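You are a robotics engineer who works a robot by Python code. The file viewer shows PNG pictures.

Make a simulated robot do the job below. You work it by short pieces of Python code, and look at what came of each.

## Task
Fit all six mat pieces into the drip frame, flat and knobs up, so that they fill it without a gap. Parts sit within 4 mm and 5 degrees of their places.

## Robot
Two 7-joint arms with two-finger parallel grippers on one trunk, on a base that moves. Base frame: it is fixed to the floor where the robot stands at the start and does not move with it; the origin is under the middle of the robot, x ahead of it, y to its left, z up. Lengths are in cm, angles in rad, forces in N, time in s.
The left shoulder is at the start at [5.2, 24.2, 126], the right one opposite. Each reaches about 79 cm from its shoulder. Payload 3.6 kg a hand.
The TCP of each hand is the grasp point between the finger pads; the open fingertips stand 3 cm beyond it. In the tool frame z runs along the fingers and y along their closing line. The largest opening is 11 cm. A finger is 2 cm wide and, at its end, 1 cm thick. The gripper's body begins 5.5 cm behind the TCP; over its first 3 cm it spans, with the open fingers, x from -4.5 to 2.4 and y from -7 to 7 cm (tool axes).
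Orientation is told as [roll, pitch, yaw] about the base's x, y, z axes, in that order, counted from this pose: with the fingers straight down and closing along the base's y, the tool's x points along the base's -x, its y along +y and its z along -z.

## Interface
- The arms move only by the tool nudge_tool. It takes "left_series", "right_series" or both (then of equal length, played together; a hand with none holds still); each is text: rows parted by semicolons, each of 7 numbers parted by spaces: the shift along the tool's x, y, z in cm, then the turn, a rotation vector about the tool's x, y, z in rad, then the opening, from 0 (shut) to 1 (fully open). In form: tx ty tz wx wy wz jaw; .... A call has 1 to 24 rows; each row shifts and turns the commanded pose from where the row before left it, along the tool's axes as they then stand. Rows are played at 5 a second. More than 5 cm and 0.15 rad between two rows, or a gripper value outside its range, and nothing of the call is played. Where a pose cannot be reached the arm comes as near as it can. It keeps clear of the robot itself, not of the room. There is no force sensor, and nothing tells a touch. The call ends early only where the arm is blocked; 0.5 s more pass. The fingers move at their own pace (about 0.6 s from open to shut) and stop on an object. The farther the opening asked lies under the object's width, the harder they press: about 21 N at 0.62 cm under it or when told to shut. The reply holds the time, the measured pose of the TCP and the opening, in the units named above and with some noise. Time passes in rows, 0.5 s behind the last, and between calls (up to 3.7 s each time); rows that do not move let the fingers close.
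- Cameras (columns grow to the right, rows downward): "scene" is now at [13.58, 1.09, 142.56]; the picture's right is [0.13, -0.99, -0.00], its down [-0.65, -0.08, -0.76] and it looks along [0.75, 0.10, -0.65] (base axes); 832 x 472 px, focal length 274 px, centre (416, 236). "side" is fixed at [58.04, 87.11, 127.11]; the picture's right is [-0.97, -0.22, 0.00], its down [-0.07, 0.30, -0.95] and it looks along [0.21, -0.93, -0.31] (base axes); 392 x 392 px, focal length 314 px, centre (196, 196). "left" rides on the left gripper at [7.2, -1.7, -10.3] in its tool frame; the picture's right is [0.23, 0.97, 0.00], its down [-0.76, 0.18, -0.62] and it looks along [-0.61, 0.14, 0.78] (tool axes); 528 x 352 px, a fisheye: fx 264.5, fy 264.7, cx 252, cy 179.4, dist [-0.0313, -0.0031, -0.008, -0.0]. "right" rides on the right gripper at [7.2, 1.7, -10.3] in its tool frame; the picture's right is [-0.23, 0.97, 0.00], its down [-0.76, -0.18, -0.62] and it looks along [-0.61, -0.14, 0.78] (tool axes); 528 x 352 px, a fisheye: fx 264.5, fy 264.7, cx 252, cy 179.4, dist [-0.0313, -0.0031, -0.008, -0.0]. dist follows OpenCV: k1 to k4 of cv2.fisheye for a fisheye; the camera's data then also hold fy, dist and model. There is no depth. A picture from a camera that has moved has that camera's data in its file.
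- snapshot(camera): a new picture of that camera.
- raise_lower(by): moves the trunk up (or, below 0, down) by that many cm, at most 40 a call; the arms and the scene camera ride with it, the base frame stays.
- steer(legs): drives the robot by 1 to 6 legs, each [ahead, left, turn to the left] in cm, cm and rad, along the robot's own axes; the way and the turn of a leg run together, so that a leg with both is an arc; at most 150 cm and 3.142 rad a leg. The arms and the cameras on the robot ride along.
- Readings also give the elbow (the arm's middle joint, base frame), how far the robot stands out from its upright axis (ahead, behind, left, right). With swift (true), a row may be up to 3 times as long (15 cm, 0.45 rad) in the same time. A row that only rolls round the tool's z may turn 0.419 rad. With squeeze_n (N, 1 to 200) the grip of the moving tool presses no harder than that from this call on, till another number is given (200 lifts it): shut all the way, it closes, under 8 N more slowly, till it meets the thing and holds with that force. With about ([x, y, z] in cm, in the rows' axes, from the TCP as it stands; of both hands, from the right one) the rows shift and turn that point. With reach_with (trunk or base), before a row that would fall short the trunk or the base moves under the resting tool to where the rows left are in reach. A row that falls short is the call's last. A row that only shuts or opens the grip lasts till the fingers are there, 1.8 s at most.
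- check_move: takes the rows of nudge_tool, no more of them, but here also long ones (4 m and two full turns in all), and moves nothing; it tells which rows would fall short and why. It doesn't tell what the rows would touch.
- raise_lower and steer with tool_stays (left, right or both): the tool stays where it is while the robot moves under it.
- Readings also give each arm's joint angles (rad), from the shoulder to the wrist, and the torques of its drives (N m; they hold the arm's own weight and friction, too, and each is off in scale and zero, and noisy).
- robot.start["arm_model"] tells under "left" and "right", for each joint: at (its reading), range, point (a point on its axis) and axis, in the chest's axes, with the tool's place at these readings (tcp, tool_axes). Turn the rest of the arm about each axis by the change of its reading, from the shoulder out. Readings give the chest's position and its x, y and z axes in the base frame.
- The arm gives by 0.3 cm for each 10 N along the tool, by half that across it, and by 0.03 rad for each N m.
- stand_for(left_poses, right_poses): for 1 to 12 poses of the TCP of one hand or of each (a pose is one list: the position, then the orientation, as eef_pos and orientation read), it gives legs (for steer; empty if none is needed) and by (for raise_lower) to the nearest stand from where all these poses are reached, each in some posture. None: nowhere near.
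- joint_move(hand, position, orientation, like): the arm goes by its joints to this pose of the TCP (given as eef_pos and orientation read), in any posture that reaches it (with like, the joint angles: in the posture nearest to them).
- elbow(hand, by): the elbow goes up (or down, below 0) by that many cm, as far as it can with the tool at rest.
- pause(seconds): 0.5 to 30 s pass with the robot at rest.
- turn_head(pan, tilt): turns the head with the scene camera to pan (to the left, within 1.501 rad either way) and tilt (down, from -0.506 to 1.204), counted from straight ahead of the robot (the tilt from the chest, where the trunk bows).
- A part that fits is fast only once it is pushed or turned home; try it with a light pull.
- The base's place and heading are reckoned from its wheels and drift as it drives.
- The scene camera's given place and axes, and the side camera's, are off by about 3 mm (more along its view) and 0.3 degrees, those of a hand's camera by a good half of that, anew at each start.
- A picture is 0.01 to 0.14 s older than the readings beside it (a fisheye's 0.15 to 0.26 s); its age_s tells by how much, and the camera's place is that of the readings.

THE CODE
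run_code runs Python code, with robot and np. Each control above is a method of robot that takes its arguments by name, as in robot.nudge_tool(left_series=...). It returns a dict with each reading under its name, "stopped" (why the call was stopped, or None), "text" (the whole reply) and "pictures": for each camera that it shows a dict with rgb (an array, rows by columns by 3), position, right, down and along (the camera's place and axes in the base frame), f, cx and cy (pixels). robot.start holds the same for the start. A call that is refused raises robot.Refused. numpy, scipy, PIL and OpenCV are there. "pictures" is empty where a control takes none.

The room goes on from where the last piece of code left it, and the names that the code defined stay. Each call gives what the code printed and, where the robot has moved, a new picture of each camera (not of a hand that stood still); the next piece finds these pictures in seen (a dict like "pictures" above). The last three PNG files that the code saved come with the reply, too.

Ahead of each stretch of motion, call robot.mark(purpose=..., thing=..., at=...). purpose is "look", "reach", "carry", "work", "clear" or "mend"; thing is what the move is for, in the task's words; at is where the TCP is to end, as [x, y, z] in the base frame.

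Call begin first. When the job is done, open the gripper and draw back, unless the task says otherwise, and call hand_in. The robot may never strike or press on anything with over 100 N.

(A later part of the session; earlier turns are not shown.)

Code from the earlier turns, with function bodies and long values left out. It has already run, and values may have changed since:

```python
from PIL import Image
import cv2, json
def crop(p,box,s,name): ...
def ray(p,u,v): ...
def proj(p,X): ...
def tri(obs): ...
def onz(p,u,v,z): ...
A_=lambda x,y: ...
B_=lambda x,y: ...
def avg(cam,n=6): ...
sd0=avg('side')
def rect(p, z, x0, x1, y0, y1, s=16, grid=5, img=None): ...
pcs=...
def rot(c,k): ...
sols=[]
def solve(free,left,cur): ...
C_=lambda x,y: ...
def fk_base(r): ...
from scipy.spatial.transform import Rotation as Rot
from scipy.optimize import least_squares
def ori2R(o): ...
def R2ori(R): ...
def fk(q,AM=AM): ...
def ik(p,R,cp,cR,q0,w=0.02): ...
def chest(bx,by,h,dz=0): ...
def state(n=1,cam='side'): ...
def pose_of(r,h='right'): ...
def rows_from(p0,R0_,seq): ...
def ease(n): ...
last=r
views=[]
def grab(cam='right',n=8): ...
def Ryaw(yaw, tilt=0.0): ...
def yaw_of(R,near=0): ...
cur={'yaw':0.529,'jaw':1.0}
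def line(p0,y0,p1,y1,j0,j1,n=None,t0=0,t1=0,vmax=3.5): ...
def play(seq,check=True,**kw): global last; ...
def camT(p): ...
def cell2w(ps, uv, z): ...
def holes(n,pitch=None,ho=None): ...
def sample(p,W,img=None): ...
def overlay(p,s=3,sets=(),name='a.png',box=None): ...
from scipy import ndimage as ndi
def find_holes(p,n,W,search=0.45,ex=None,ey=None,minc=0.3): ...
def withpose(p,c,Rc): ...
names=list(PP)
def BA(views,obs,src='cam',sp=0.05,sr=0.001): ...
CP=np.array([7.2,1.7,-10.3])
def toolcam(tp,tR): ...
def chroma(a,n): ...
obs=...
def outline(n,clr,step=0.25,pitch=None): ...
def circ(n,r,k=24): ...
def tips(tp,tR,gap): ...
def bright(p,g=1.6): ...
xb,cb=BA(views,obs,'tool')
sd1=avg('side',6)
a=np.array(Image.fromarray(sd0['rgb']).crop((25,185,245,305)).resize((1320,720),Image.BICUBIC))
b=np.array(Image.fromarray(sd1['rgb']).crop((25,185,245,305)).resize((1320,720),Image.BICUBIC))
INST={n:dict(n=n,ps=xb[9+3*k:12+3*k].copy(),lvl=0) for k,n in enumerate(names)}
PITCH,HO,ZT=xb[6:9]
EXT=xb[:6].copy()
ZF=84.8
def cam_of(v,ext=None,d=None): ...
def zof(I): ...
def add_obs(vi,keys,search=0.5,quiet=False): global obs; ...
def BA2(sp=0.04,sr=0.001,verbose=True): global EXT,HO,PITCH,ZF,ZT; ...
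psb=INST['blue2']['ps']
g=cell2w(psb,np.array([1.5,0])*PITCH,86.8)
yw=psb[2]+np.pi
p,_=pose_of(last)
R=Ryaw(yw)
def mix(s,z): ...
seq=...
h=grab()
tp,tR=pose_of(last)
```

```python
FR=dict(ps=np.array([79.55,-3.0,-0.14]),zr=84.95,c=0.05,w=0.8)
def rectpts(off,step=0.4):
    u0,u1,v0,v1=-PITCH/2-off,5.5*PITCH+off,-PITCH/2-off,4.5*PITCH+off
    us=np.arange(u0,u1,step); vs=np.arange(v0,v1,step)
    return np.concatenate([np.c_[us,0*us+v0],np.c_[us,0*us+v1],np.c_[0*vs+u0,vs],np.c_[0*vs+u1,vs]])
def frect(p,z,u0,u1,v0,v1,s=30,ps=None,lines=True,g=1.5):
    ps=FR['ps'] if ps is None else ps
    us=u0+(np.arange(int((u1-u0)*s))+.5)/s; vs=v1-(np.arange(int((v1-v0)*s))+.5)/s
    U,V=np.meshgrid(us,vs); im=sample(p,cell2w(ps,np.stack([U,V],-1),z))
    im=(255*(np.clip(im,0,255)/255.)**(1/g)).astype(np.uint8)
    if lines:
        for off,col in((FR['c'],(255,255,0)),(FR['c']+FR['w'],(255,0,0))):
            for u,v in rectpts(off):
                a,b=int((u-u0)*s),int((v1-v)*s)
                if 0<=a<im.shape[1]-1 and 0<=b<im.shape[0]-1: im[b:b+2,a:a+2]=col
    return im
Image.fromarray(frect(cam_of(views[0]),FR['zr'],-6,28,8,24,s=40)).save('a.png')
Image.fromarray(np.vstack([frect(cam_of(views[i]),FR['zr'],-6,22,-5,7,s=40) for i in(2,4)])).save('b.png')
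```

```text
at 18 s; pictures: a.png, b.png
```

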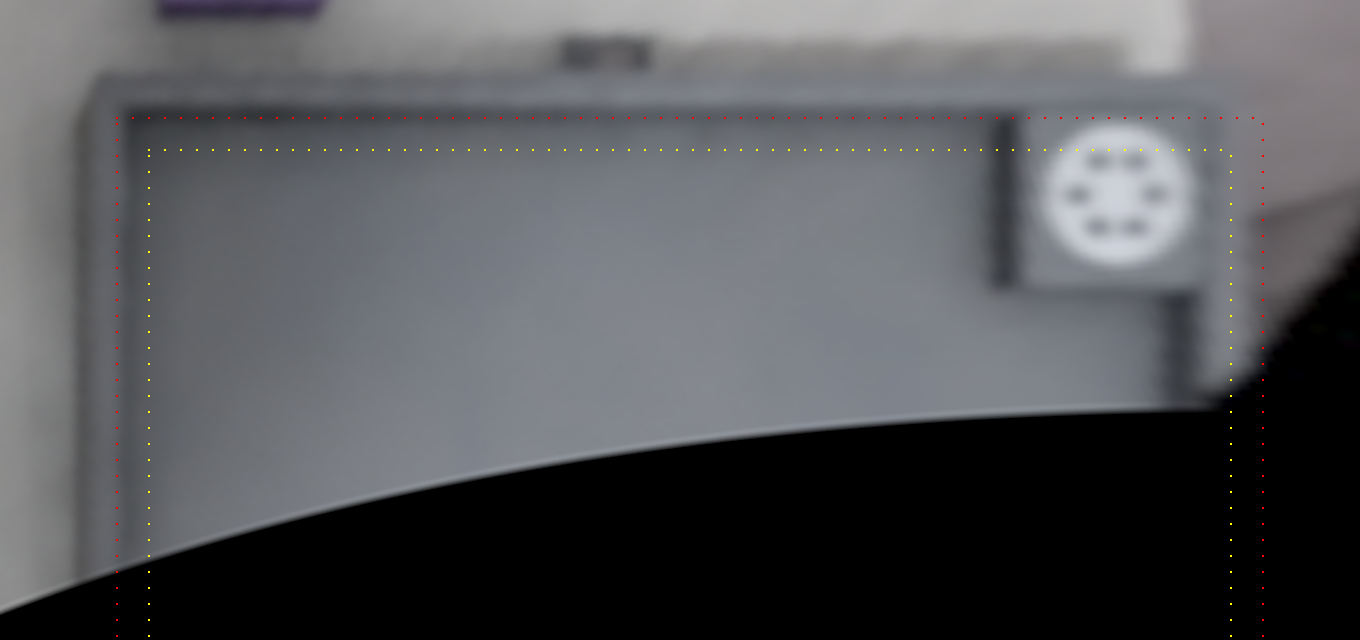

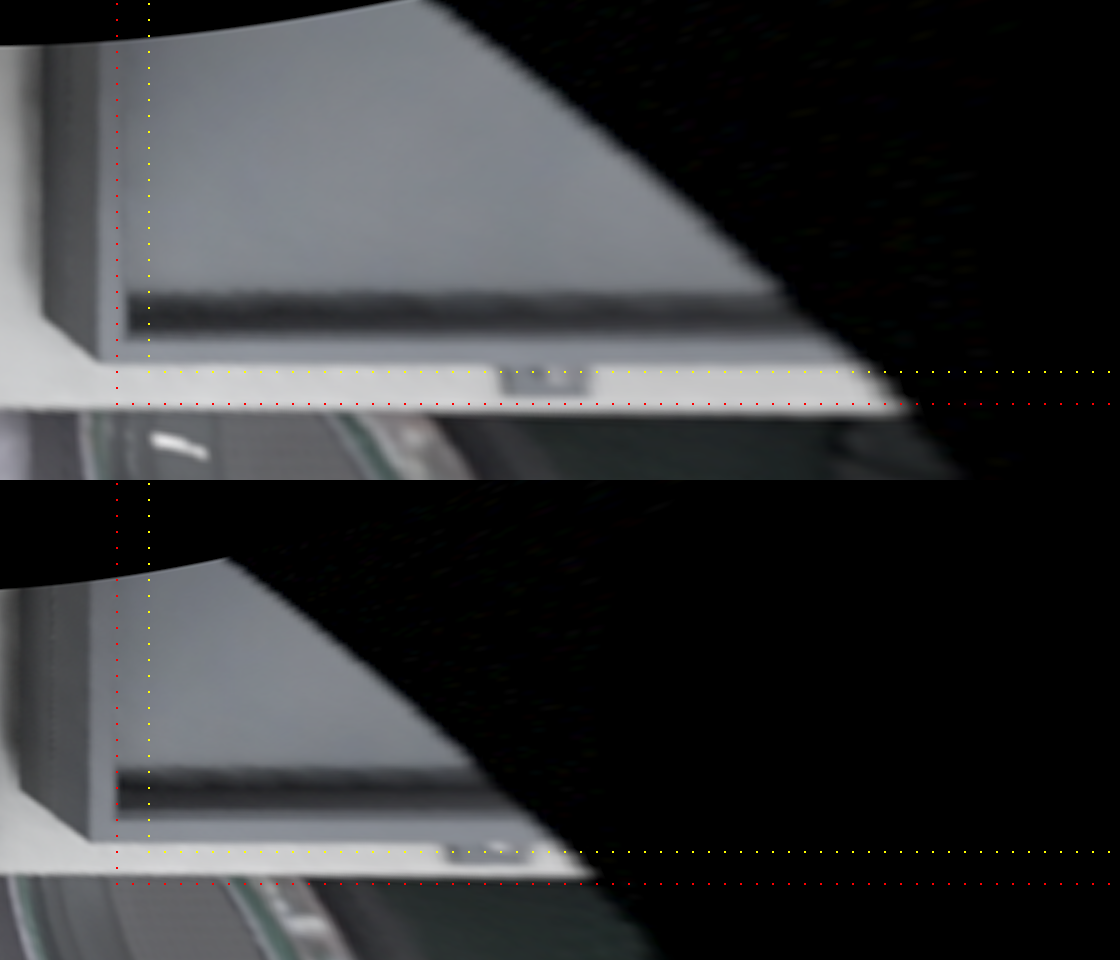

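```python
FR['ps']=np.array([80.55,-2.585,-0.14]); FR['zr']=84.8; FR['c']=0.1; FR['w']=0.75
cmd=[np.array([79.05,11.44,86.50]),Rot.from_matrix([pose_of(last)[1],Ryaw(yw)]).mean().as_matrix()]
def play(seq,check=True,anchor=0.0,**kw):
    global last
    rows=rows_from(cmd[0],cmd[1],seq)
    if check:
        t=robot.check_move(right_series=rows)['text']
        if 'every row' not in t: print('CHECK',t); return None
    last=robot.nudge_tool(right_series=rows,**kw)
    p,R=pose_of(last); cur['jaw']=seq[-1][2]; cmd[0]=np.array(seq[-1][0],float); cmd[1]=seq[-1][1]
    e=Rot.from_matrix(R@cmd[1].T).as_rotvec()
    print('t',last['time_s'],'pos',p,'err',np.round(p-cmd[0],2),np.round(e,3),'gap',last['right_finger_gap'],'q',last['right_joint angles'],'tq',last['right_joint torques'],'stopped',last['stopped'],'chest',last['chest position'])
    if anchor: cmd[0]=cmd[0]+anchor*(p-cmd[0]); cmd[1]=Rot.from_rotvec(anchor*e).as_matrix()@cmd[1]
    return last
def target(n):
    k,q=sols[0][n]; c=rot(pcs[n],k); o=np.array(q[0])-np.array(c[0])
    return np.r_[cell2w(FR['ps'],o*PITCH,0)[:2],FR['ps'][2]+k*np.pi/2]
def sm(s): s=np.clip(s,0,1); return s*s*(3-2*s)
def arc(p0,y0,p1,y1,ztop,j0,j1=None,n=None,up=0.25,dn=0.25,lead=0.12,lag=0.04,t0=0,t1=0,via=None):
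    # flowing path: rises to ztop, travels and turns, sinks to p1
    p0=np.array(p0,float); p1=np.array(p1,float); j1=j0 if j1 is None else j1
    for n in range(n or 5,60):
        seq=[]
        for s in np.arange(1,n+1)/n:
            a=np.clip((s-lead)/(1-lead-lag),0,1); h=0.35*a+0.65*sm(a); hy=0.8*a+0.2*sm(a)
            z=p0[2]+(ztop-p0[2])*np.sin(np.pi/2*min(1,s/up))+(p1[2]-ztop)*sm((s-(1-dn))/dn)
            xy=p0[:2]+(p1[:2]-p0[:2])*h
            if via is not None: xy=xy+np.array(via)*np.sin(np.pi*h)
            seq.append((np.r_[xy,z],Ryaw(y0+(y1-y0)*hy,t0+(t1-t0)*hy),j0+(j1-j0)*hy))
        ps=np.array([p0]+[q[0] for q in seq]); Rs=[Ryaw(y0,t0)]+[q[1] for q in seq]
        if np.linalg.norm(np.diff(ps,axis=0),axis=1).max()<3.6 and max(np.linalg.norm(Rot.from_matrix(a.T@b).as_rotvec()) for a,b in zip(Rs,Rs[1:]))<0.146: return seq
robot.mark(purpose='reach',thing='blue L mat piece',at=list(np.round(cmd[0],2)))
play([(cmd[0],cmd[1],0.0)],check=False)
h=grab(); hg=h
if 5.5<last['right_finger_gap']<6.1:
    T=target('blue'); g=cell2w(T,np.array([1.5,0])*PITCH,90.8); print(T,g)
    robot.mark(purpose='carry',thing='blue L mat piece',at=list(np.round(g,2)))
    seq=arc(cmd[0],yw,g,FR['ps'][2]+np.pi/2,91.5,0.0,up=0.3,lead=0.18); print(len(seq))
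    play(seq,anchor=0.3)
    h=grab(); views.append(h)
    Image.fromarray(bright(h)['rgb']).resize((1584,1056),Image.BICUBIC).save('a.png')
```

```text
t 19.0 pos [78.89 11.51 86.43] err [-0.16  0.07 -0.07] [-0.002  0.002  0.001] gap 5.86 q [0.89, 0.951, -1.62, 2.354, 1.3, -1.724, -0.482] tq [8.19, 3.13, 4.83, 3.5, 0.09, 0.24, 0.11] stopped None chest [50.45, 17.98, 126.23]
[93.89998394 -4.46630503  4.57238898] [87.22499197 -3.52565252 90.8       ]
16
t 22.7 pos [87.19 -3.66 91.  ] err [-0.03 -0.13  0.2 ] [-0.008  0.     0.002] gap 5.86 q [0.864, 1.587, -1.477, 2.374, 1.395, -1.3, 0.38] tq [5.29, 7.1, 5.35, 1.66, 0.2, 0.18, 0.14] stopped None chest [50.45, 17.97, 126.24]
at 23 s; pictures: scene, right, side, a.png
```

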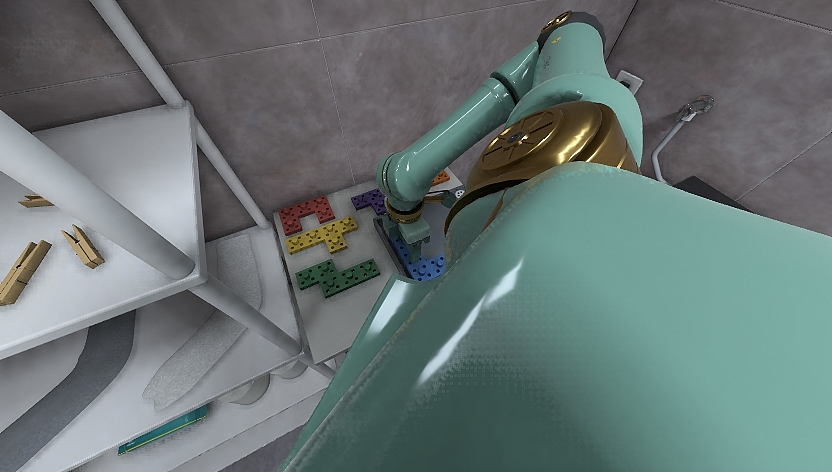

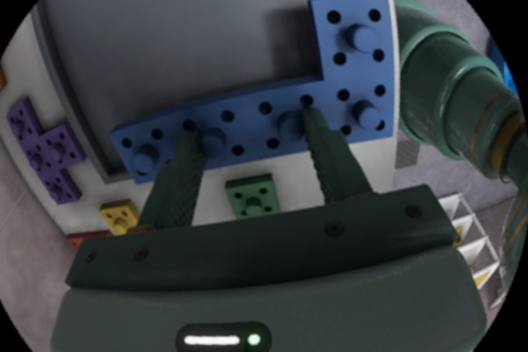

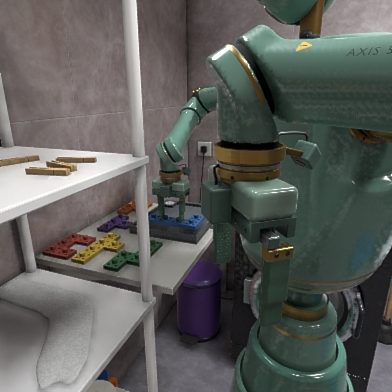

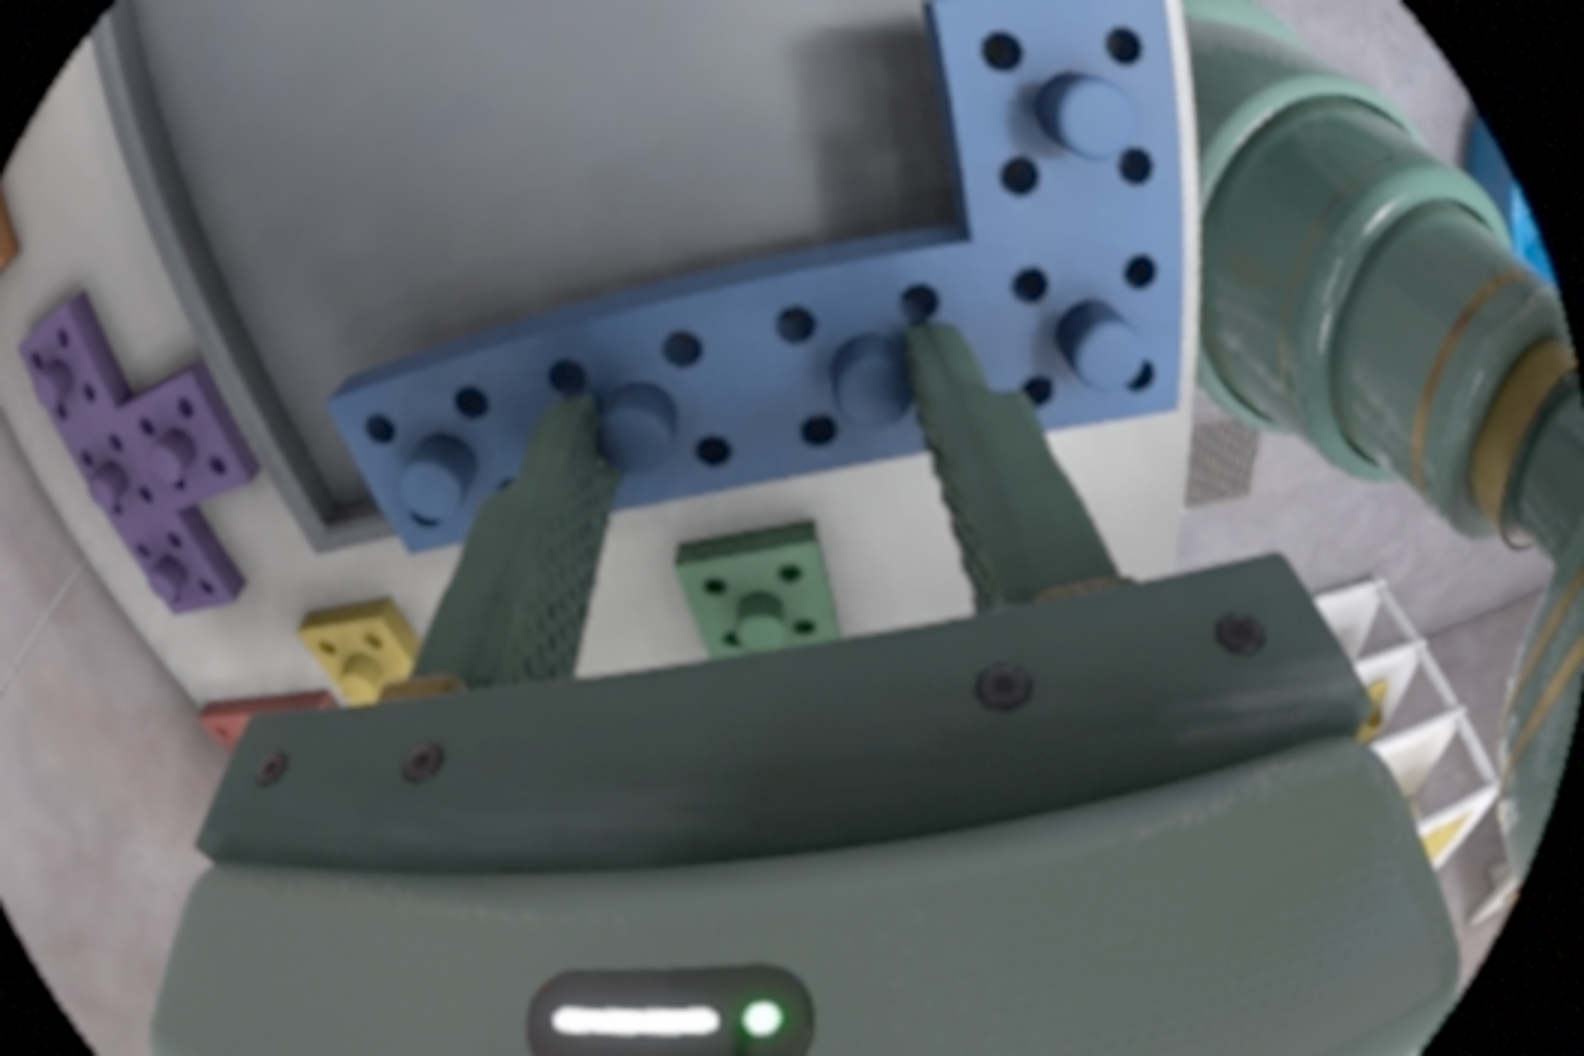

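```python
add_obs(5,['purple','green']); BA2()
def inhand(v,n,T0):
    # T0=(R,t): piece frame (x=v ahead,y=-u,z up; origin top of cell 0,0) in world
    p=cam_of(v); R,t=T0; H=holes(n); L=np.c_[H[:,1],-H[:,0],0*H[:,0]]
    for it,se in enumerate((0.6,0.3)):
        o=find_holes(p,n,L@R.T+t,search=se,ex=R[:,0],ey=R[:,1],minc=0.15); o=[a for a in o if a[3]<0.9*a[2]+0.05]
        I=[a[0] for a in o]; U=np.array([a[1] for a in o]); c=L.mean(0)
        def T(x): Rn=Rot.from_rotvec(x[3:]).as_matrix()@R; return Rn,t+R@c-Rn@c+x[:3]
        def f(x): Rn,tn=T(x); return (proj(p,L[I]@Rn.T+tn)-U).ravel()
        s=least_squares(f,np.zeros(6),loss='soft_l1',f_scale=0.3); R,t=T(s.x)
    print('inhand',n,len(o),'med px',np.round(np.median(np.abs(s.fun)),2),'pose',np.round(t,3),'rpy',np.round(Rot.from_matrix(R).as_euler('xyz'),4))
    return R,t
def tool_true(v):
    tp,tR=pose_of(v['r']); d=v.get('d',np.zeros(6)); Rd=Rot.from_rotvec(d[3:]).as_matrix(); c=tp+tR@CP
    return c+d[:3]-Rd@tR@CP,Rd@tR
def T_of(ps,z): return Rot.from_euler('z',ps[2]).as_matrix(),np.array([ps[0],ps[1],z])
def rel(tool,T): return tool[1].T@T[0],tool[1].T@(T[1]-tool[0])
def unrel(tool,G): return tool[1]@G[0],tool[0]+tool[1]@G[1]
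Tg=inhand(hg,'blue',T_of(INST['blue2']['ps'],ZT)); G0=rel(tool_true(hg),Tg)
Th=inhand(views[5],'blue',unrel(tool_true(views[5]),G0)); G=rel(tool_true(views[5]),Th)
print(np.round(G0[1],3),np.round(G[1],3),np.round(Rot.from_matrix(G[0]@G0[0].T).as_rotvec(),4))
from scipy.signal import find_peaks
def profile(p,axis,pos,a0,a1,z,half=2.6,ps=None):
    ps=FR['ps'] if ps is None else ps
    t=pos+np.arange(-half,half,0.02); s=np.arange(a0,a1,0.05); Tt,Ss=np.meshgrid(t,s)
    uv=np.stack([Tt,Ss],-1) if axis=='u' else np.stack([Ss,Tt],-1)
    return t,sample(p,cell2w(ps,uv,z)).mean(0)
def peaks(p,axis,pos,a0,a1,z,half=2.6):
    t,a=profile(p,axis,pos,a0,a1,z,half); l=(np.clip(a,1,255).mean(1)/255)**1.0*255; g=ndi.gaussian_filter1d(l,2,order=1)/0.02
    k,_=find_peaks(np.abs(g),prominence=12,height=15)
    return [(round(float(t[i]),2),int(g[i])) for i in k]
def w2f(X,ps=None):
    ps=FR['ps'] if ps is None else ps; c,s=np.cos(ps[2]),np.sin(ps[2]); d=np.asarray(X)[...,:2]-ps[:2]
    return np.stack([d[...,0]*s-d[...,1]*c,d[...,0]*c+d[...,1]*s],-1)
u0,u1,v0,v1=-PITCH/2,5.5*PITCH,-PITCH/2,4.5*PITCH; print(u0,u1,v0,v1)
segs=[(0,'u',u0,13,19),(0,'v',v1,-1,7),(0,'v',v1,13,19),(0,'u',u1,13,15),(2,'u',u0,0,5),(2,'v',v0,-1,6),(2,'v',v0,10,13),(3,'u',u0,0,4),(3,'v',v0,-1,6),(4,'u',u0,0,3),(4,'v',v0,-1,5),(5,'v',v1,-1,3),(5,'v',v1,5,10),(5,'u',u0,18.3,19.3)]
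for vi,ax,pos,a0,a1 in segs:
    p=cam_of(views[vi]); print(vi,ax,round(pos,2),(a0,a1),'cam',np.round(w2f(p['position']),1),round(p['position'][2]-FR['zr'],1),peaks(p,ax,pos,a0,a1,FR['zr'],3.2))
Image.fromarray(frect(cam_of(views[5]),FR['zr'],-6,14,-6,24,s=36)).save('a.png')
```

```text
5 purple 16 13 | 5 green 4 4 | 
ext [ 0.0123  0.1277 -0.0242 -0.     -0.0023  0.0019] pitch,ho,zt,zf [ 4.5    1.177 83.304 84.8  ]
{'red': [113.903, 15.623, -0.143], 'yellow': [103.243, 17.396, -0.143], 'green': [92.549, 18.924, -0.141], 'blue': [81.845, 20.443, -0.143], 'purple': [106.808, -3.083, -0.14], 'orange': [107.491, -19.877, -0.116], 'blue2': [80.019, 18.213, -0.135]}
3 [-0.048  0.075  0.027  0.     0.    -0.001] {'blue2': 0.31}
4 [ 0.048 -0.075  0.014 -0.    -0.     0.001] {'blue2': 0.38}
5 [ 0.018  0.019  0.004  0.001  0.    -0.   ] {'purple': 0.07, 'green': 0.18}
inhand blue 14 med px 0.25 pose [79.955 18.195 83.321] rpy [-0.0028  0.0081 -0.1365]
inhand blue 14 med px 0.19 pose [93.885 -4.793 87.959] rpy [ 0.0092  0.0049 -1.7173]
[ 0.198 -6.782  3.075] [ 0.204 -6.769  3.055] [ 0.0061 -0.0062  0.0017]
-2.249847316315585 24.748320479471438 -2.249847316315585 20.248625846840266
0 u -2.25 (13, 19) cam [-9.7  6.4] 34.6 [(-3.55, -90), (-3.09, 37), (-2.39, -52), (-1.93, 20)]
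0 v 20.25 (-1, 7) cam [-9.7  6.4] 34.6 [(20.01, -45), (20.49, 85), (20.93, -16), (21.35, 47), (22.65, -35), (23.11, 39)]
0 v 20.25 (13, 19) cam [-9.7  6.4] 34.6 [(19.97, -36), (20.47, 97), (20.93, -19), (22.11, 109)]
0 u 24.75 (13, 15) cam [-9.7  6.4] 34.6 [(23.77, -65), (24.75, 56), (25.97, -67)]
2 u -2.25 (0, 5) cam [-13.5   5.3] 18.4 [(-4.83, -127), (-4.35, -144), (-4.05, 26), (-2.87, 143), (-2.37, -24), (-2.13, 25)]
2 v -2.25 (-1, 6) cam [-13.5   5.3] 18.4 [(-5.37, 46), (-5.05, -37), (-4.27, 484), (-3.95, -25), (-3.15, -284), (-2.55, -205), (-1.31, 169)]
2 v -2.25 (10, 13) cam [-13.5   5.3] 18.4 [(-4.33, 518), (-3.95, -30), (-3.19, -234), (-2.59, -159), (-1.33, 155), (0.09, -32), (0.63, -39)]
3 u -2.25 (0, 4) cam [-14.5   5.3] 12.9 [(-5.21, -113), (-4.61, 23), (-3.05, 144), (0.77, -18)]
3 v -2.25 (-1, 6) cam [-14.5   5.3] 12.9 [(-5.21, -19), (-4.59, 25), (-4.13, -44), (-3.67, 580), (-3.11, -304), (-2.51, -184), (-2.23, -149), (-1.03, 168), (0.51, -15)]
4 u -2.25 (0, 3) cam [-12.2   3.6] 12.1 [(-5.33, -144), (-4.43, 33), (-4.01, 36), (-3.07, 177)]
4 v -2.25 (-1, 5) cam [-12.2   3.6] 12.1 [(-5.33, 33), (-5.01, -59), (-4.63, -18), (-4.19, -21), (-3.93, 667), (-3.67, -36), (-3.13, -377), (-2.55, -212), (-2.29, -173), (-1.19, 201), (0.75, -21)]
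5 v 20.25 (-1, 3) cam [7.2 5.1] 16.7 [(17.31, 40), (18.21, -41), (19.51, -60), (20.55, 118), (20.97, -19), (21.59, -58), (22.33, 63), (23.01, -37)]
5 v 20.25 (5, 10) cam [7.2 5.1] 16.7 [(19.51, -66), (20.53, 104), (20.97, -15), (21.47, 132)]
5 u -2.25 (18.3, 19.3) cam [7.2 5.1] 16.7 [(-3.19, -182), (-2.33, -79), (-1.69, 31), (-1.29, 25)]
at 23 s; pictures: a.png
```

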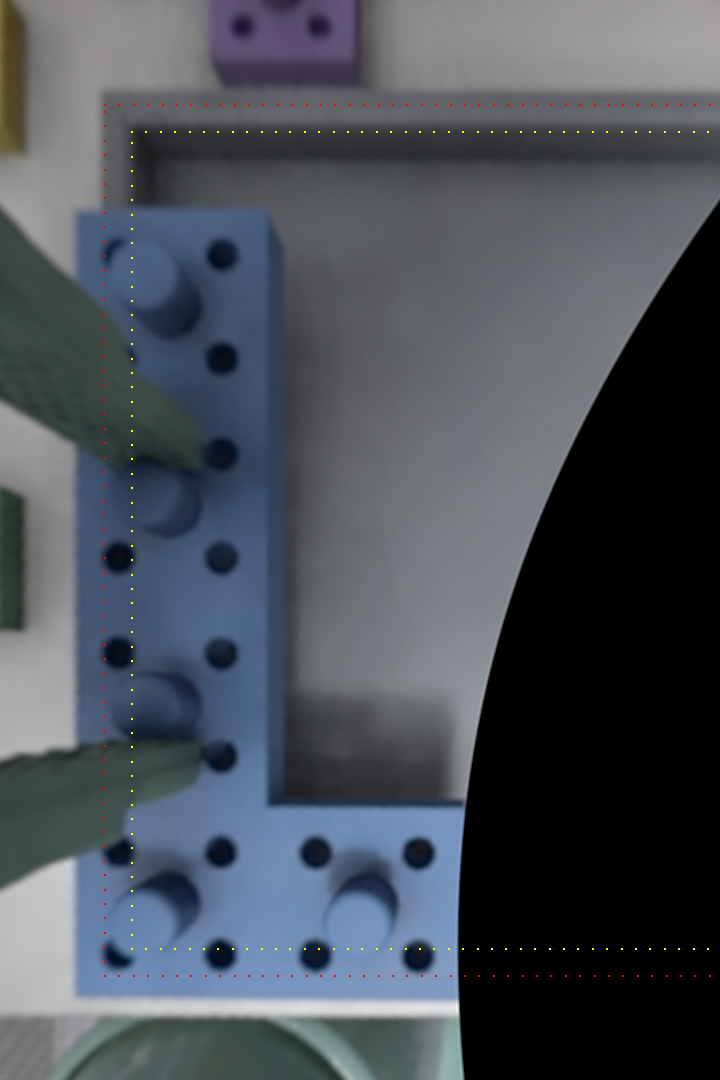

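```python
import importlib
try:
    import matplotlib; matplotlib.use('Agg'); import matplotlib.pyplot as plt; HAVE=True
except Exception as e: HAVE=False; print(e)
def plot(curves,name,W=1500,H=260):
    ims=[]
    for title,t,a in curves:
        im=np.full((H,W,3),255,np.uint8); X=((t-t[0])/(t[-1]-t[0])*(W-1)).astype(int)
        for g in np.arange(np.ceil(t[0]*10),t[-1]*10):
            x=int((g/10-t[0])/(t[-1]-t[0])*(W-1)); big=g%5==0; cv2.line(im,(x,0),(x,H),(170,170,170) if big else (230,230,230),1)
            if big: cv2.putText(im,'%.1f'%(g/10),(x+2,H-4),0,0.45,(0,0,0),1)
        for c,col in enumerate([(220,0,0),(0,160,0),(0,0,220)]):
            cv2.polylines(im,[np.c_[X,(H-15-a[:,c]/max(a.max(),1)*(H-30)).astype(int)]],False,col,1,cv2.LINE_AA)
        cv2.putText(im,title,(5,15),0,0.5,(0,0,0),1); ims.append(im)
    Image.fromarray(np.vstack(ims)).save(name)
plot([(str(s),*profile(cam_of(views[s[0]]),*s[1:],FR['zr'],1.8)) for s in [(4,'v',v0,-1,5),(4,'u',u0,0,3),(5,'v',v1,5,10),(5,'u',u0,18.3,19.3),(2,'u',u0,0,5)]],'a.png')
def edge_offsets(p,n,T,zoff=0):
    R,t=T; out=[]; cs=set(pcs[n])
    for a,b in pcs[n]:
        for d in [(1,0),(-1,0),(0,1),(0,-1)]:
            if (a+d[0],b+d[1]) in cs: continue
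            tt=np.arange(-0.5,0.5,0.01); ss=np.arange(-1.5,1.5,0.05); Tt,Ss=np.meshgrid(tt,ss)
            uv=np.array([a,b])*PITCH+(PITCH/2+Tt)[...,None]*np.array(d)+Ss[...,None]*np.array([-d[1],d[0]])
            W=np.stack([uv[...,1],-uv[...,0],0*Tt+zoff],-1)@R.T+t
            pr=np.median(sample(p,W),0); l=pr@np.array([.3,.59,.11]); g=ndi.gaussian_filter1d(l,3,order=1); k=np.argmax(np.abs(g))
            nw=R@np.array([d[1],-d[0],0]); face=(p['position']-W[30,50])@nw
            out.append(((a,b),d,round(tt[k],2),int(g[k]*100),round(face,1)))
    return out
for o in edge_offsets(cam_of(views[5]),'blue',Th): print(o)
for o in edge_offsets(cam_of(views[1]),'green',T_of(INST['green']['ps'],ZT)): print(o)
```

```text
No module named 'matplotlib'
((0, 0), (-1, 0), np.float64(-0.08), -80, np.float64(-10.5))
((0, 0), (0, 1), np.float64(-0.07), -105, np.float64(4.6))
((0, 0), (0, -1), np.float64(-0.16), -7, np.float64(-9.1))
((1, 0), (0, 1), np.float64(-0.07), -77, np.float64(4.6))
((1, 0), (0, -1), np.float64(-0.12), 262, np.float64(-9.1))
((2, 0), (0, 1), np.float64(-0.05), -162, np.float64(4.6))
((2, 0), (0, -1), np.float64(-0.12), 415, np.float64(-9.1))
((3, 0), (1, 0), np.float64(0.31), -696, np.float64(-7.5))
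((3, 0), (0, -1), np.float64(-0.12), 405, np.float64(-9.1))
((3, 1), (1, 0), np.float64(0.31), -845, np.float64(-7.5))
((3, 1), (-1, 0), np.float64(-0.03), -539, np.float64(3.0))
((3, 1), (0, 1), np.float64(-0.18), -1404, np.float64(0.1))
((0, 1), (-1, 0), np.float64(-0.06), 68, np.float64(-19.9))
((0, 1), (0, 1), np.float64(0.42), 43, np.float64(-8.8))
((0, 1), (0, -1), np.float64(0.13), 149, np.float64(4.3))
((1, 1), (1, 0), np.float64(0.37), 157, np.float64(10.9))
((1, 1), (0, 1), np.float64(0.11), 59, np.float64(-8.8))
((1, 0), (-1, 0), np.float64(-0.07), 76, np.float64(-15.4))
((1, 0), (0, -1), np.float64(-0.06), 109, np.float64(-0.2))
((2, 0), (0, 1), np.float64(-0.06), 77, np.float64(-4.3))
((2, 0), (0, -1), np.float64(-0.05), 121, np.float64(-0.2))
((3, 0), (1, 0), np.float64(-0.08), -75, np.float64(1.9))
((3, 0), (0, 1), np.float64(-0.09), 103, np.float64(-4.3))
((3, 0), (0, -1), np.float64(-0.04), 81, np.float64(-0.2))
at 23 s; pictures: a.png
```

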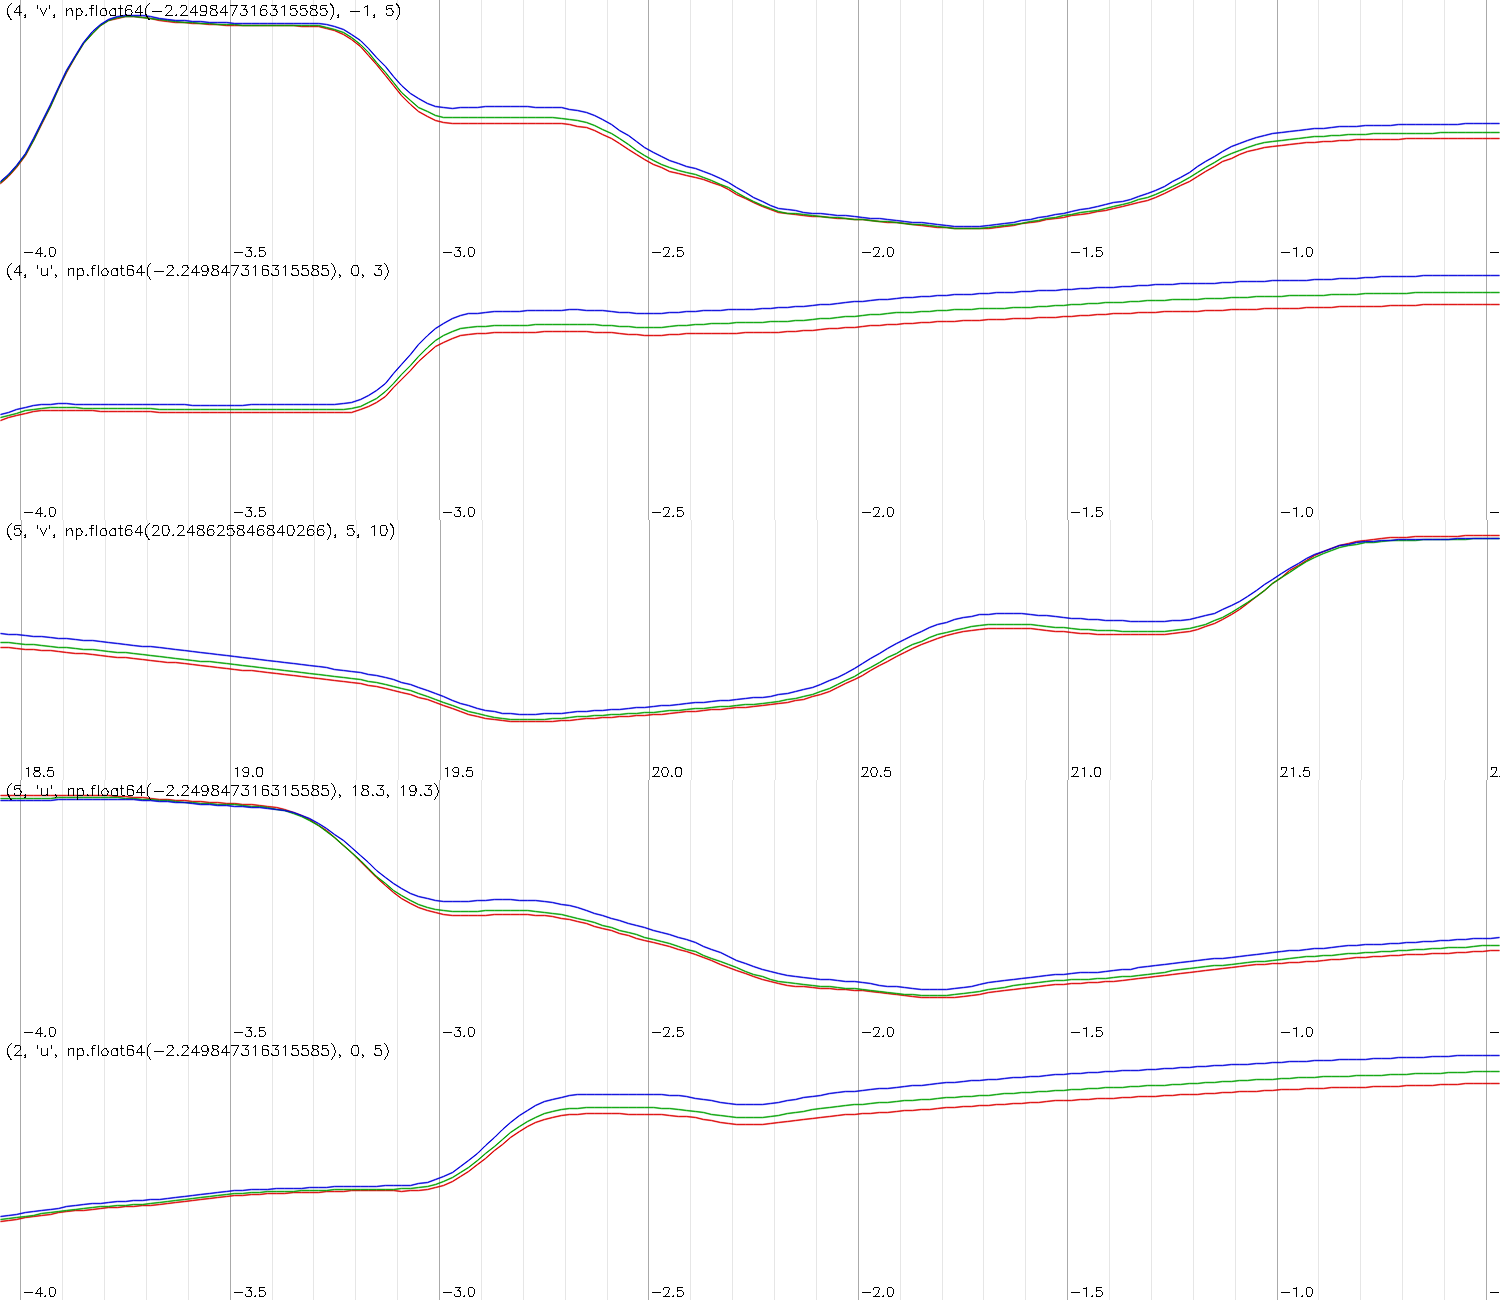

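```python
FR['ps']=np.r_[cell2w(FR['ps'],[0.10,0.13],0)[:2],-0.140]; FR['zr']=84.9
from scipy.optimize import linprog
own={c:n for n,(k,q) in sols[0].items() for c in q}
idx={n:i for i,n in enumerate(names)}; A=[];b=[]; con=set()
for (a,b_),n in own.items():
    for ax,d in((0,(1,0)),(1,(0,1))):
        m=own.get((a+d[0],b_+d[1]))
        if m and m!=n: con.add((ax,n,m))
print(sorted(con))
BIAS={'blue':(-0.09,-0.06),'green':(-0.03,0.06),'red':(0.03,0.06),'yellow':(0.10,-0.02),'orange':(0.02,-0.09),'purple':(-0.04,0.0)}
print({(ax,n,m):round(0.16+BIAS[m][ax]-BIAS[n][ax],2) for ax,n,m in sorted(con)})
def target(n,extra=(0,0)):
    k,q=sols[0][n]; c=rot(pcs[n],k); o=np.array(q[0])-np.array(c[0])
    return np.r_[cell2w(FR['ps'],o*PITCH+BIAS[n]+np.array(extra),0)[:2],FR['ps'][2]+k*np.pi/2]
def tool_for(T,G): R=T[0]@G[0].T; return T[1]-R@G[1],R
def offs(n,T):
    H=np.array(pcs[n])*PITCH; L=np.c_[H[:,1],-H[:,0],0*H[:,0]]; W=L@T[0].T+T[1]; t=target(n)
    d=w2f(W)-w2f(cell2w(t,H,0)); th=(Rot.from_matrix(T[0]).as_euler('xyz')[2]-t[2]+np.pi)%(2*np.pi)-np.pi
    print(n,'off u,v',np.round(d.mean(0),3),'yaw',round(th,4),'z cells',np.round(W[:,2],2)); return d.mean(0),th
def servo(Tdes,v,G,gain=1.0):
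    pd,Rd=tool_for(Tdes,G); pa,Ra=tool_true(v)
    return pd+gain*(cmd[0]-pa), Rot.from_rotvec(gain*Rot.from_matrix(cmd[1]@Ra.T).as_rotvec()).as_matrix()@Rd
def glide(p1,R1,n,jaw,xyfast=1.0):
    p0,Ra=cmd; w=Rot.from_matrix(R1@Ra.T).as_rotvec(); out=[]
    for s in ease(n):
        h=min(1,s*xyfast); out.append((np.r_[p0[:2]+(p1[:2]-p0[:2])*h,p0[2]+(p1[2]-p0[2])*s],Rot.from_rotvec(w*h).as_matrix()@Ra,jaw))
    return out
offs('blue',Th)
p1,R1=servo(T_of(target('blue',(0.06,0.05)),85.15),views[5],G,0.7); print(p1,cmd[0])
robot.mark(purpose='carry',thing='blue L mat piece',at=list(np.round(p1,2)))
play(glide(p1,R1,5,0.0,2.5))
h=grab(); views.append(h); add_obs(6,['purple','green']); BA2()
Th=inhand(h,'blue',unrel(tool_true(h),G)); offs('blue',Th); G1=rel(tool_true(h),Th); print(np.round(G1[1]-G[1],3),np.round(Rot.from_matrix(G1[0]@G[0].T).as_rotvec(),4))
Image.fromarray(frect(cam_of(h),FR['zr'],-6,14,-6,24,s=36)).save('a.png')
```

```text
[(0, 'blue', 'orange'), (0, 'blue', 'purple'), (0, 'green', 'red'), (0, 'orange', 'yellow'), (0, 'purple', 'green'), (0, 'purple', 'orange'), (0, 'purple', 'red'), (0, 'red', 'yellow'), (1, 'blue', 'green'), (1, 'blue', 'purple'), (1, 'green', 'red'), (1, 'orange', 'purple'), (1, 'orange', 'red'), (1, 'orange', 'yellow'), (1, 'purple', 'green'), (1, 'red', 'green'), (1, 'yellow', 'red')]
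{(0, 'blue', 'orange'): 0.27, (0, 'blue', 'purple'): 0.21, (0, 'green', 'red'): 0.22, (0, 'orange', 'yellow'): 0.24, (0, 'purple', 'green'): 0.17, (0, 'purple', 'orange'): 0.22, (0, 'purple', 'red'): 0.23, (0, 'red', 'yellow'): 0.23, (1, 'blue', 'green'): 0.28, (1, 'blue', 'purple'): 0.22, (1, 'green', 'red'): 0.16, (1, 'orange', 'purple'): 0.25, (1, 'orange', 'red'): 0.31, (1, 'orange', 'yellow'): 0.23, (1, 'purple', 'green'): 0.22, (1, 'red', 'green'): 0.16, (1, 'yellow', 'red'): 0.24}
blue off u,v [ 0.263 -0.061] yaw -0.0065 z cells [87.96 87.92 87.88 87.83 87.81]
[87.37636688 -3.38140783 88.15636579] [87.21449438 -3.56595676 90.86      ]
t 24.1 pos [87.31 -3.33 88.31] err [-0.07  0.05  0.15] [-0.003  0.002 -0.003] gap 5.86 q [0.822, 1.522, -1.503, 2.3, 1.332, -1.253, 0.375] tq [5.77, 8.04, 5.4, 1.82, 0.24, 0.24, 0.06] stopped None chest [50.45, 17.97, 126.24]
6 purple 12 10 | 6 green 2 0 | 
ext [-0.0038  0.0886  0.0181 -0.0001 -0.0016  0.002 ] pitch,ho,zt,zf [ 4.486  1.173 83.325 84.8  ]
{'red': [113.828, 15.629, -0.142], 'yellow': [103.199, 17.389, -0.142], 'green': [92.535, 18.906, -0.14], 'blue': [81.861, 20.414, -0.143], 'purple': [106.765, -3.022, -0.14], 'orange': [107.45, -19.756, -0.115], 'blue2': [80.044, 18.191, -0.135]}
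4 [ 0.051 -0.073  0.042 -0.    -0.     0.001] {'blue2': 0.43}
5 [ 0.038  0.069  0.023  0.001 -0.     0.   ] {'purple': 0.08, 'green': 0.2}
6 [-0.033 -0.088 -0.06  -0.001  0.001 -0.001] {'purple': 0.09}
inhand blue 14 med px 0.16 pose [93.882 -4.617 85.105] rpy [-0.0018  0.003  -1.7166]
blue off u,v [ 0.095 -0.047] yaw -0.0058 z cells [85.1  85.11 85.12 85.13 85.11]
[0.028 0.028 0.011] [ 0.0008 -0.0037  0.0001]
at 24 s; pictures: scene, right, side, a.png
```

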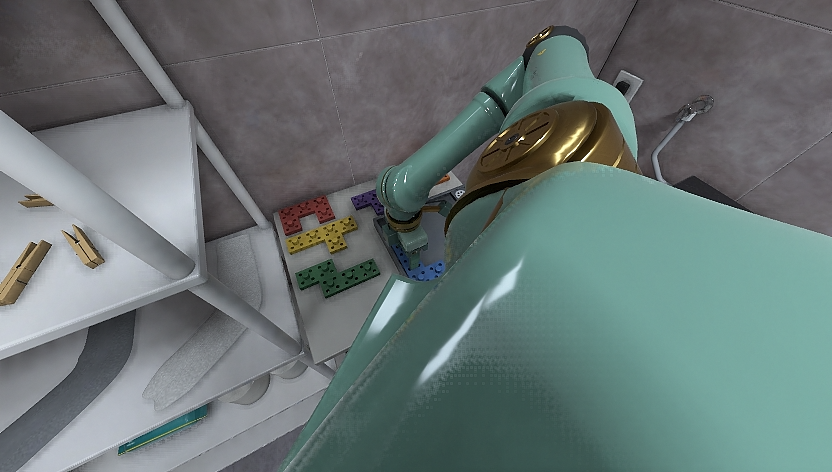

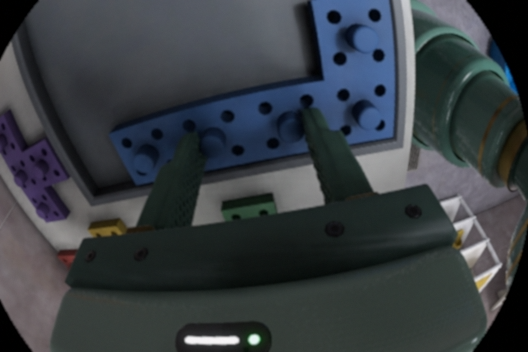

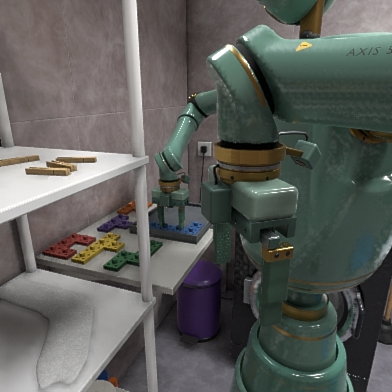

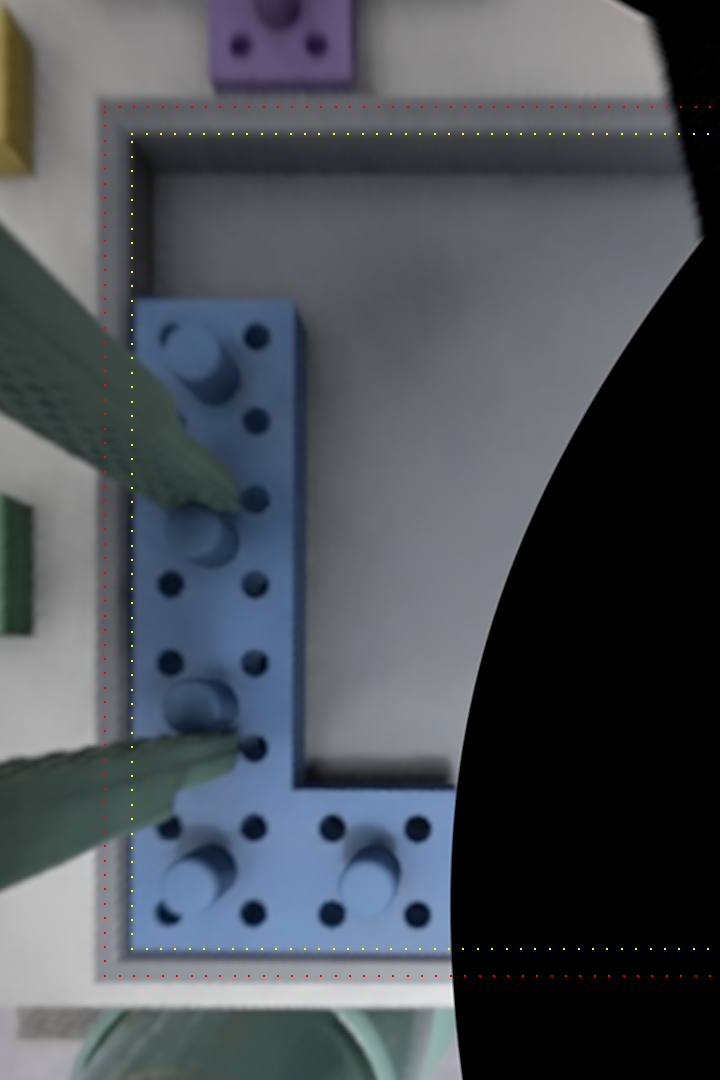

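```python
u0,u1,v0,v1=-PITCH/2,5.5*PITCH,-PITCH/2,4.5*PITCH; print(u0,u1,v0,v1)
p=cam_of(views[6]); print('cam',np.round(w2f(p['position']),1),round(p['position'][2]-FR['zr'],1))
segs=[(6,'v',v0,-1.5,2),(6,'v',v0,2,6),(6,'v',v1,-1,2),(6,'v',v1,5,8),(6,'v',v1,8,12),(6,'u',u0,-1.8,1),(6,'u',u0,4.5,6),(6,'u',u0,6,9.5),(6,'u',u0,16.5,19)]
for vi,ax,pos,a0,a1 in segs: print(vi,ax,round(pos,2),(a0,a1),peaks(p,ax,pos,a0,a1,FR['zr'],1.7))
plot([(str(s),*profile(p,*s[1:],FR['zr'],1.6)) for s in [segs[1],segs[3],segs[7],segs[8]]],'a.png')
```

```text
-2.242829337142035 24.671122708562386 -2.242829337142035 20.185464034278315
cam [6.8 5.1] 13.8
6 v -2.24 (-1.5, 2) [(-3.9, 273), (-3.7, -26), (-3.3, -315), (-2.72, -312), (-2.42, 321), (-1.68, -153), (-1.06, 76), (-0.66, -28)]
6 v -2.24 (2, 6) [(-3.9, 257), (-3.32, -330), (-2.72, -386), (-2.46, 366), (-1.74, -159), (-1.08, 148), (-0.64, -16)]
6 v 20.19 (-1, 2) [(19.13, -65), (20.31, 125), (20.77, -29), (21.41, -46), (21.77, 67)]
6 v 20.19 (5, 8) [(19.13, -69), (20.33, 102), (20.77, -25), (21.29, 132)]
6 v 20.19 (8, 12) [(19.11, -61), (20.33, 102), (20.77, -29), (21.29, 175)]
6 u -2.24 (-1.8, 1) [(-3.66, 29), (-3.36, -235), (-2.98, 21), (-2.72, -172), (-2.32, 278), (-1.62, -124), (-1.0, 51), (-0.66, -17)]
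6 u -2.24 (4.5, 6) [(-3.34, -275), (-2.74, -117), (-2.48, -103), (-2.28, 190), (-1.58, -97), (-0.94, 75)]
6 u -2.24 (6, 9.5) [(-3.32, -226), (-2.72, -125), (-2.28, 198), (-1.54, -44), (-0.92, 33)]
6 u -2.24 (16.5, 19) [(-3.3, -190), (-2.42, -114), (-1.7, 63)]
at 24 s; pictures: a.png
```

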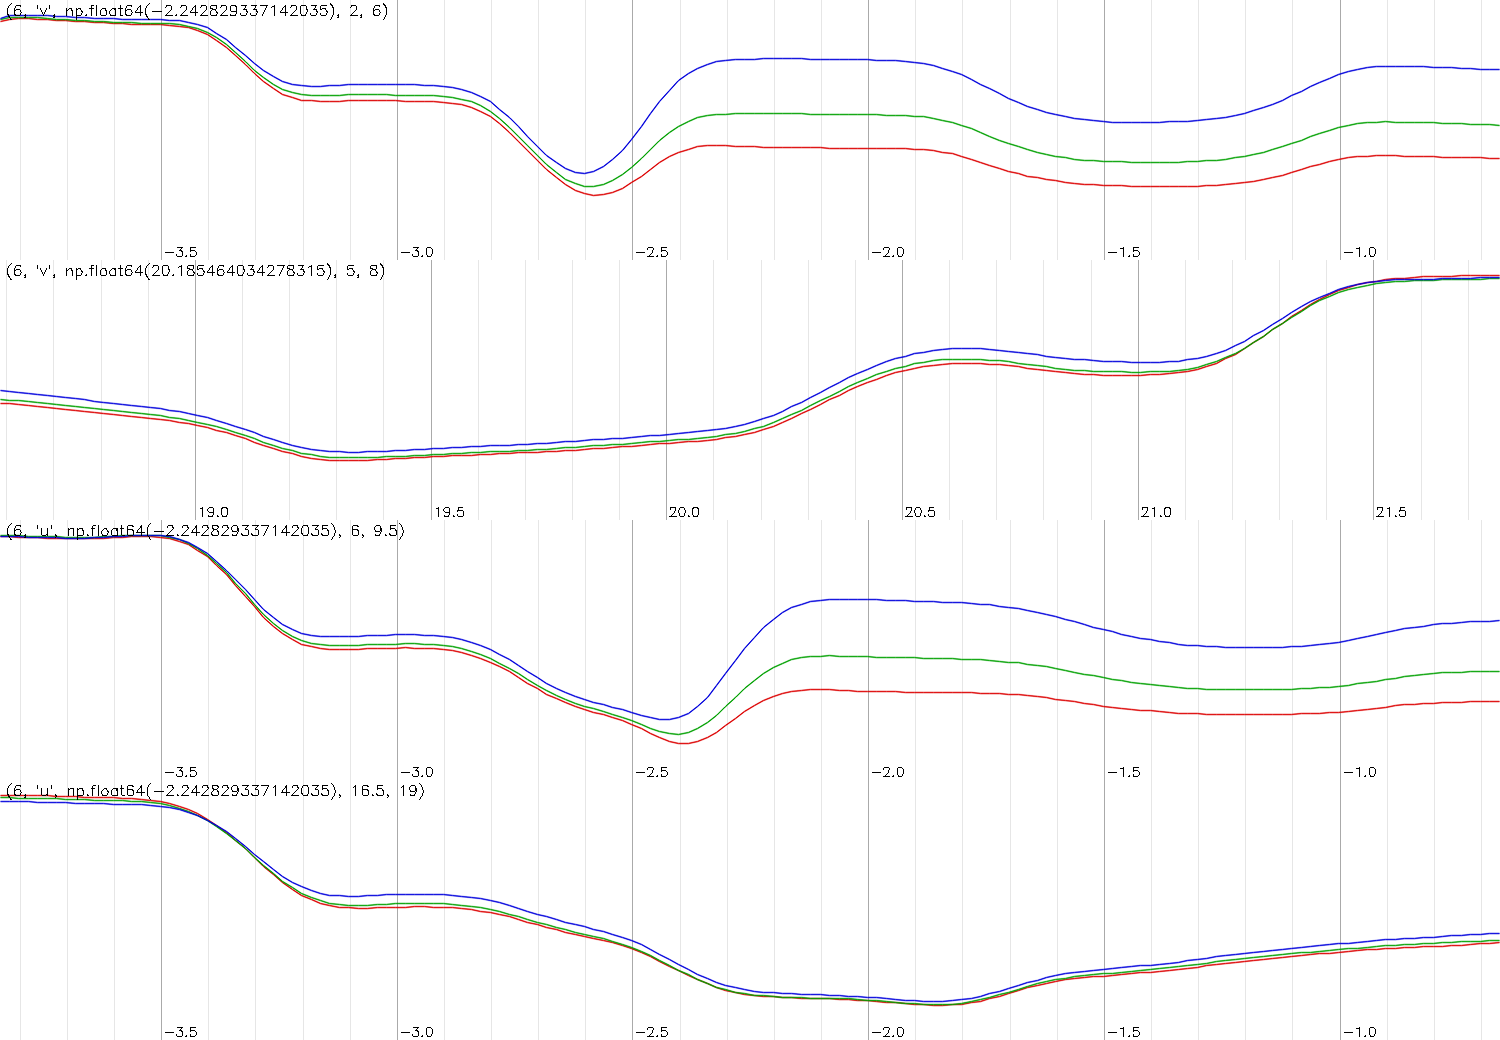

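```python
FR['ps'][2]=-0.142; FR['zr']=85.0; FR['c']=0.18; FR['w']=0.82; ZF=84.7
G=G1
p1,R1=servo(T_of(target('blue'),84.62),views[6],G,1.0); print(p1-cmd[0])
robot.mark(purpose='carry',thing='blue L mat piece',at=list(np.round(p1,2)))
play(glide(p1,R1,2,0.0,2))
h=grab(); views.append(h); add_obs(7,['purple']); BA2()
Th=inhand(h,'blue',unrel(tool_true(h),G)); offs('blue',Th); G1=rel(tool_true(h),Th); print(np.round(G1[1]-G[1],3),np.round(Rot.from_matrix(G1[0]@G[0].T).as_rotvec(),4))
p=cam_of(h)
for vi,ax,pos,a0,a1 in segs: print(ax,round(pos,2),(a0,a1),peaks(p,ax,pos,a0,a1,FR['zr'],1.4))
Image.fromarray(frect(cam_of(h),FR['zr'],-6,14,-6,24,s=36)).save('a.png')
```

```text
[ 0.04956995  0.09283375 -0.49714166]
t 24.6 pos [87.55 -3.35 88.12] err [ 0.12 -0.06  0.46] [ 0.001 -0.003 -0.001] gap 5.86 q [0.82, 1.517, -1.501, 2.293, 1.326, -1.253, 0.368] tq [3.25, 5.65, 3.84, 0.39, 0.04, 0.46, -0.04] stopped None chest [50.44, 17.99, 126.16]
7 purple 13 10 | 
ext [-0.0008  0.0798  0.0286 -0.0001 -0.0011  0.0014] pitch,ho,zt,zf [ 4.482  1.172 83.331 84.7  ]
{'red': [113.808, 15.643, -0.141], 'yellow': [103.184, 17.392, -0.141], 'green': [92.526, 18.9, -0.139], 'blue': [81.858, 20.398, -0.142], 'purple': [106.769, -3.001, -0.139], 'orange': [107.465, -19.727, -0.115], 'blue2': [80.043, 18.176, -0.134]}
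5 [ 0.053  0.075  0.03   0.001 -0.001  0.   ] {'purple': 0.08, 'green': 0.21}
6 [-0.021 -0.082 -0.049 -0.001  0.001 -0.001] {'purple': 0.08}
7 [-0.037 -0.016 -0.031 -0.     0.001 -0.   ] {'purple': 0.14}
inhand blue 14 med px 0.17 pose [94.131 -4.492 84.985] rpy [ 0.0036  0.0151 -1.7084]
blue off u,v [-0.009  0.202] yaw 0.0044 z cells [84.99 84.97 84.95 84.94 84.87]
[-0.007  0.012  0.005] [-0.0008 -0.0093 -0.0009]
v -2.24 (-1.5, 2) [(-3.6, 199), (-3.44, -32), (-3.08, -333), (-2.5, -312), (-2.24, -202), (-2.04, 483), (-1.3, -169), (-0.94, 47)]
v -2.24 (2, 6) [(-3.6, 240), (-3.08, -347), (-2.5, -389), (-2.22, -229), (-2.02, 565), (-1.28, -166)]
v 20.19 (-1, 2) [(19.05, -69), (20.21, 126), (20.67, -20), (21.31, -58)]
v 20.19 (5, 8) [(19.03, -70), (20.23, 102), (20.69, -21), (21.19, 138)]
v 20.19 (8, 12) [(19.03, -66), (20.23, 106), (20.67, -31), (21.17, 185)]
u -2.24 (-1.8, 1) [(-3.52, 34), (-3.22, -284), (-2.84, 22), (-2.6, -202), (-2.4, -136), (-2.2, 312), (-1.48, -93), (-0.94, 33)]
u -2.24 (4.5, 6) [(-3.22, -280), (-2.62, -125), (-2.22, 174), (-1.56, -88), (-0.92, 52)]
u -2.24 (6, 9.5) [(-3.22, -234), (-2.64, -128), (-2.24, 171), (-1.54, -51), (-0.94, 41)]
u -2.24 (16.5, 19) [(-3.24, -192), (-2.36, -122), (-1.66, 62)]
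at 25 s; pictures: scene, side, a.png
```

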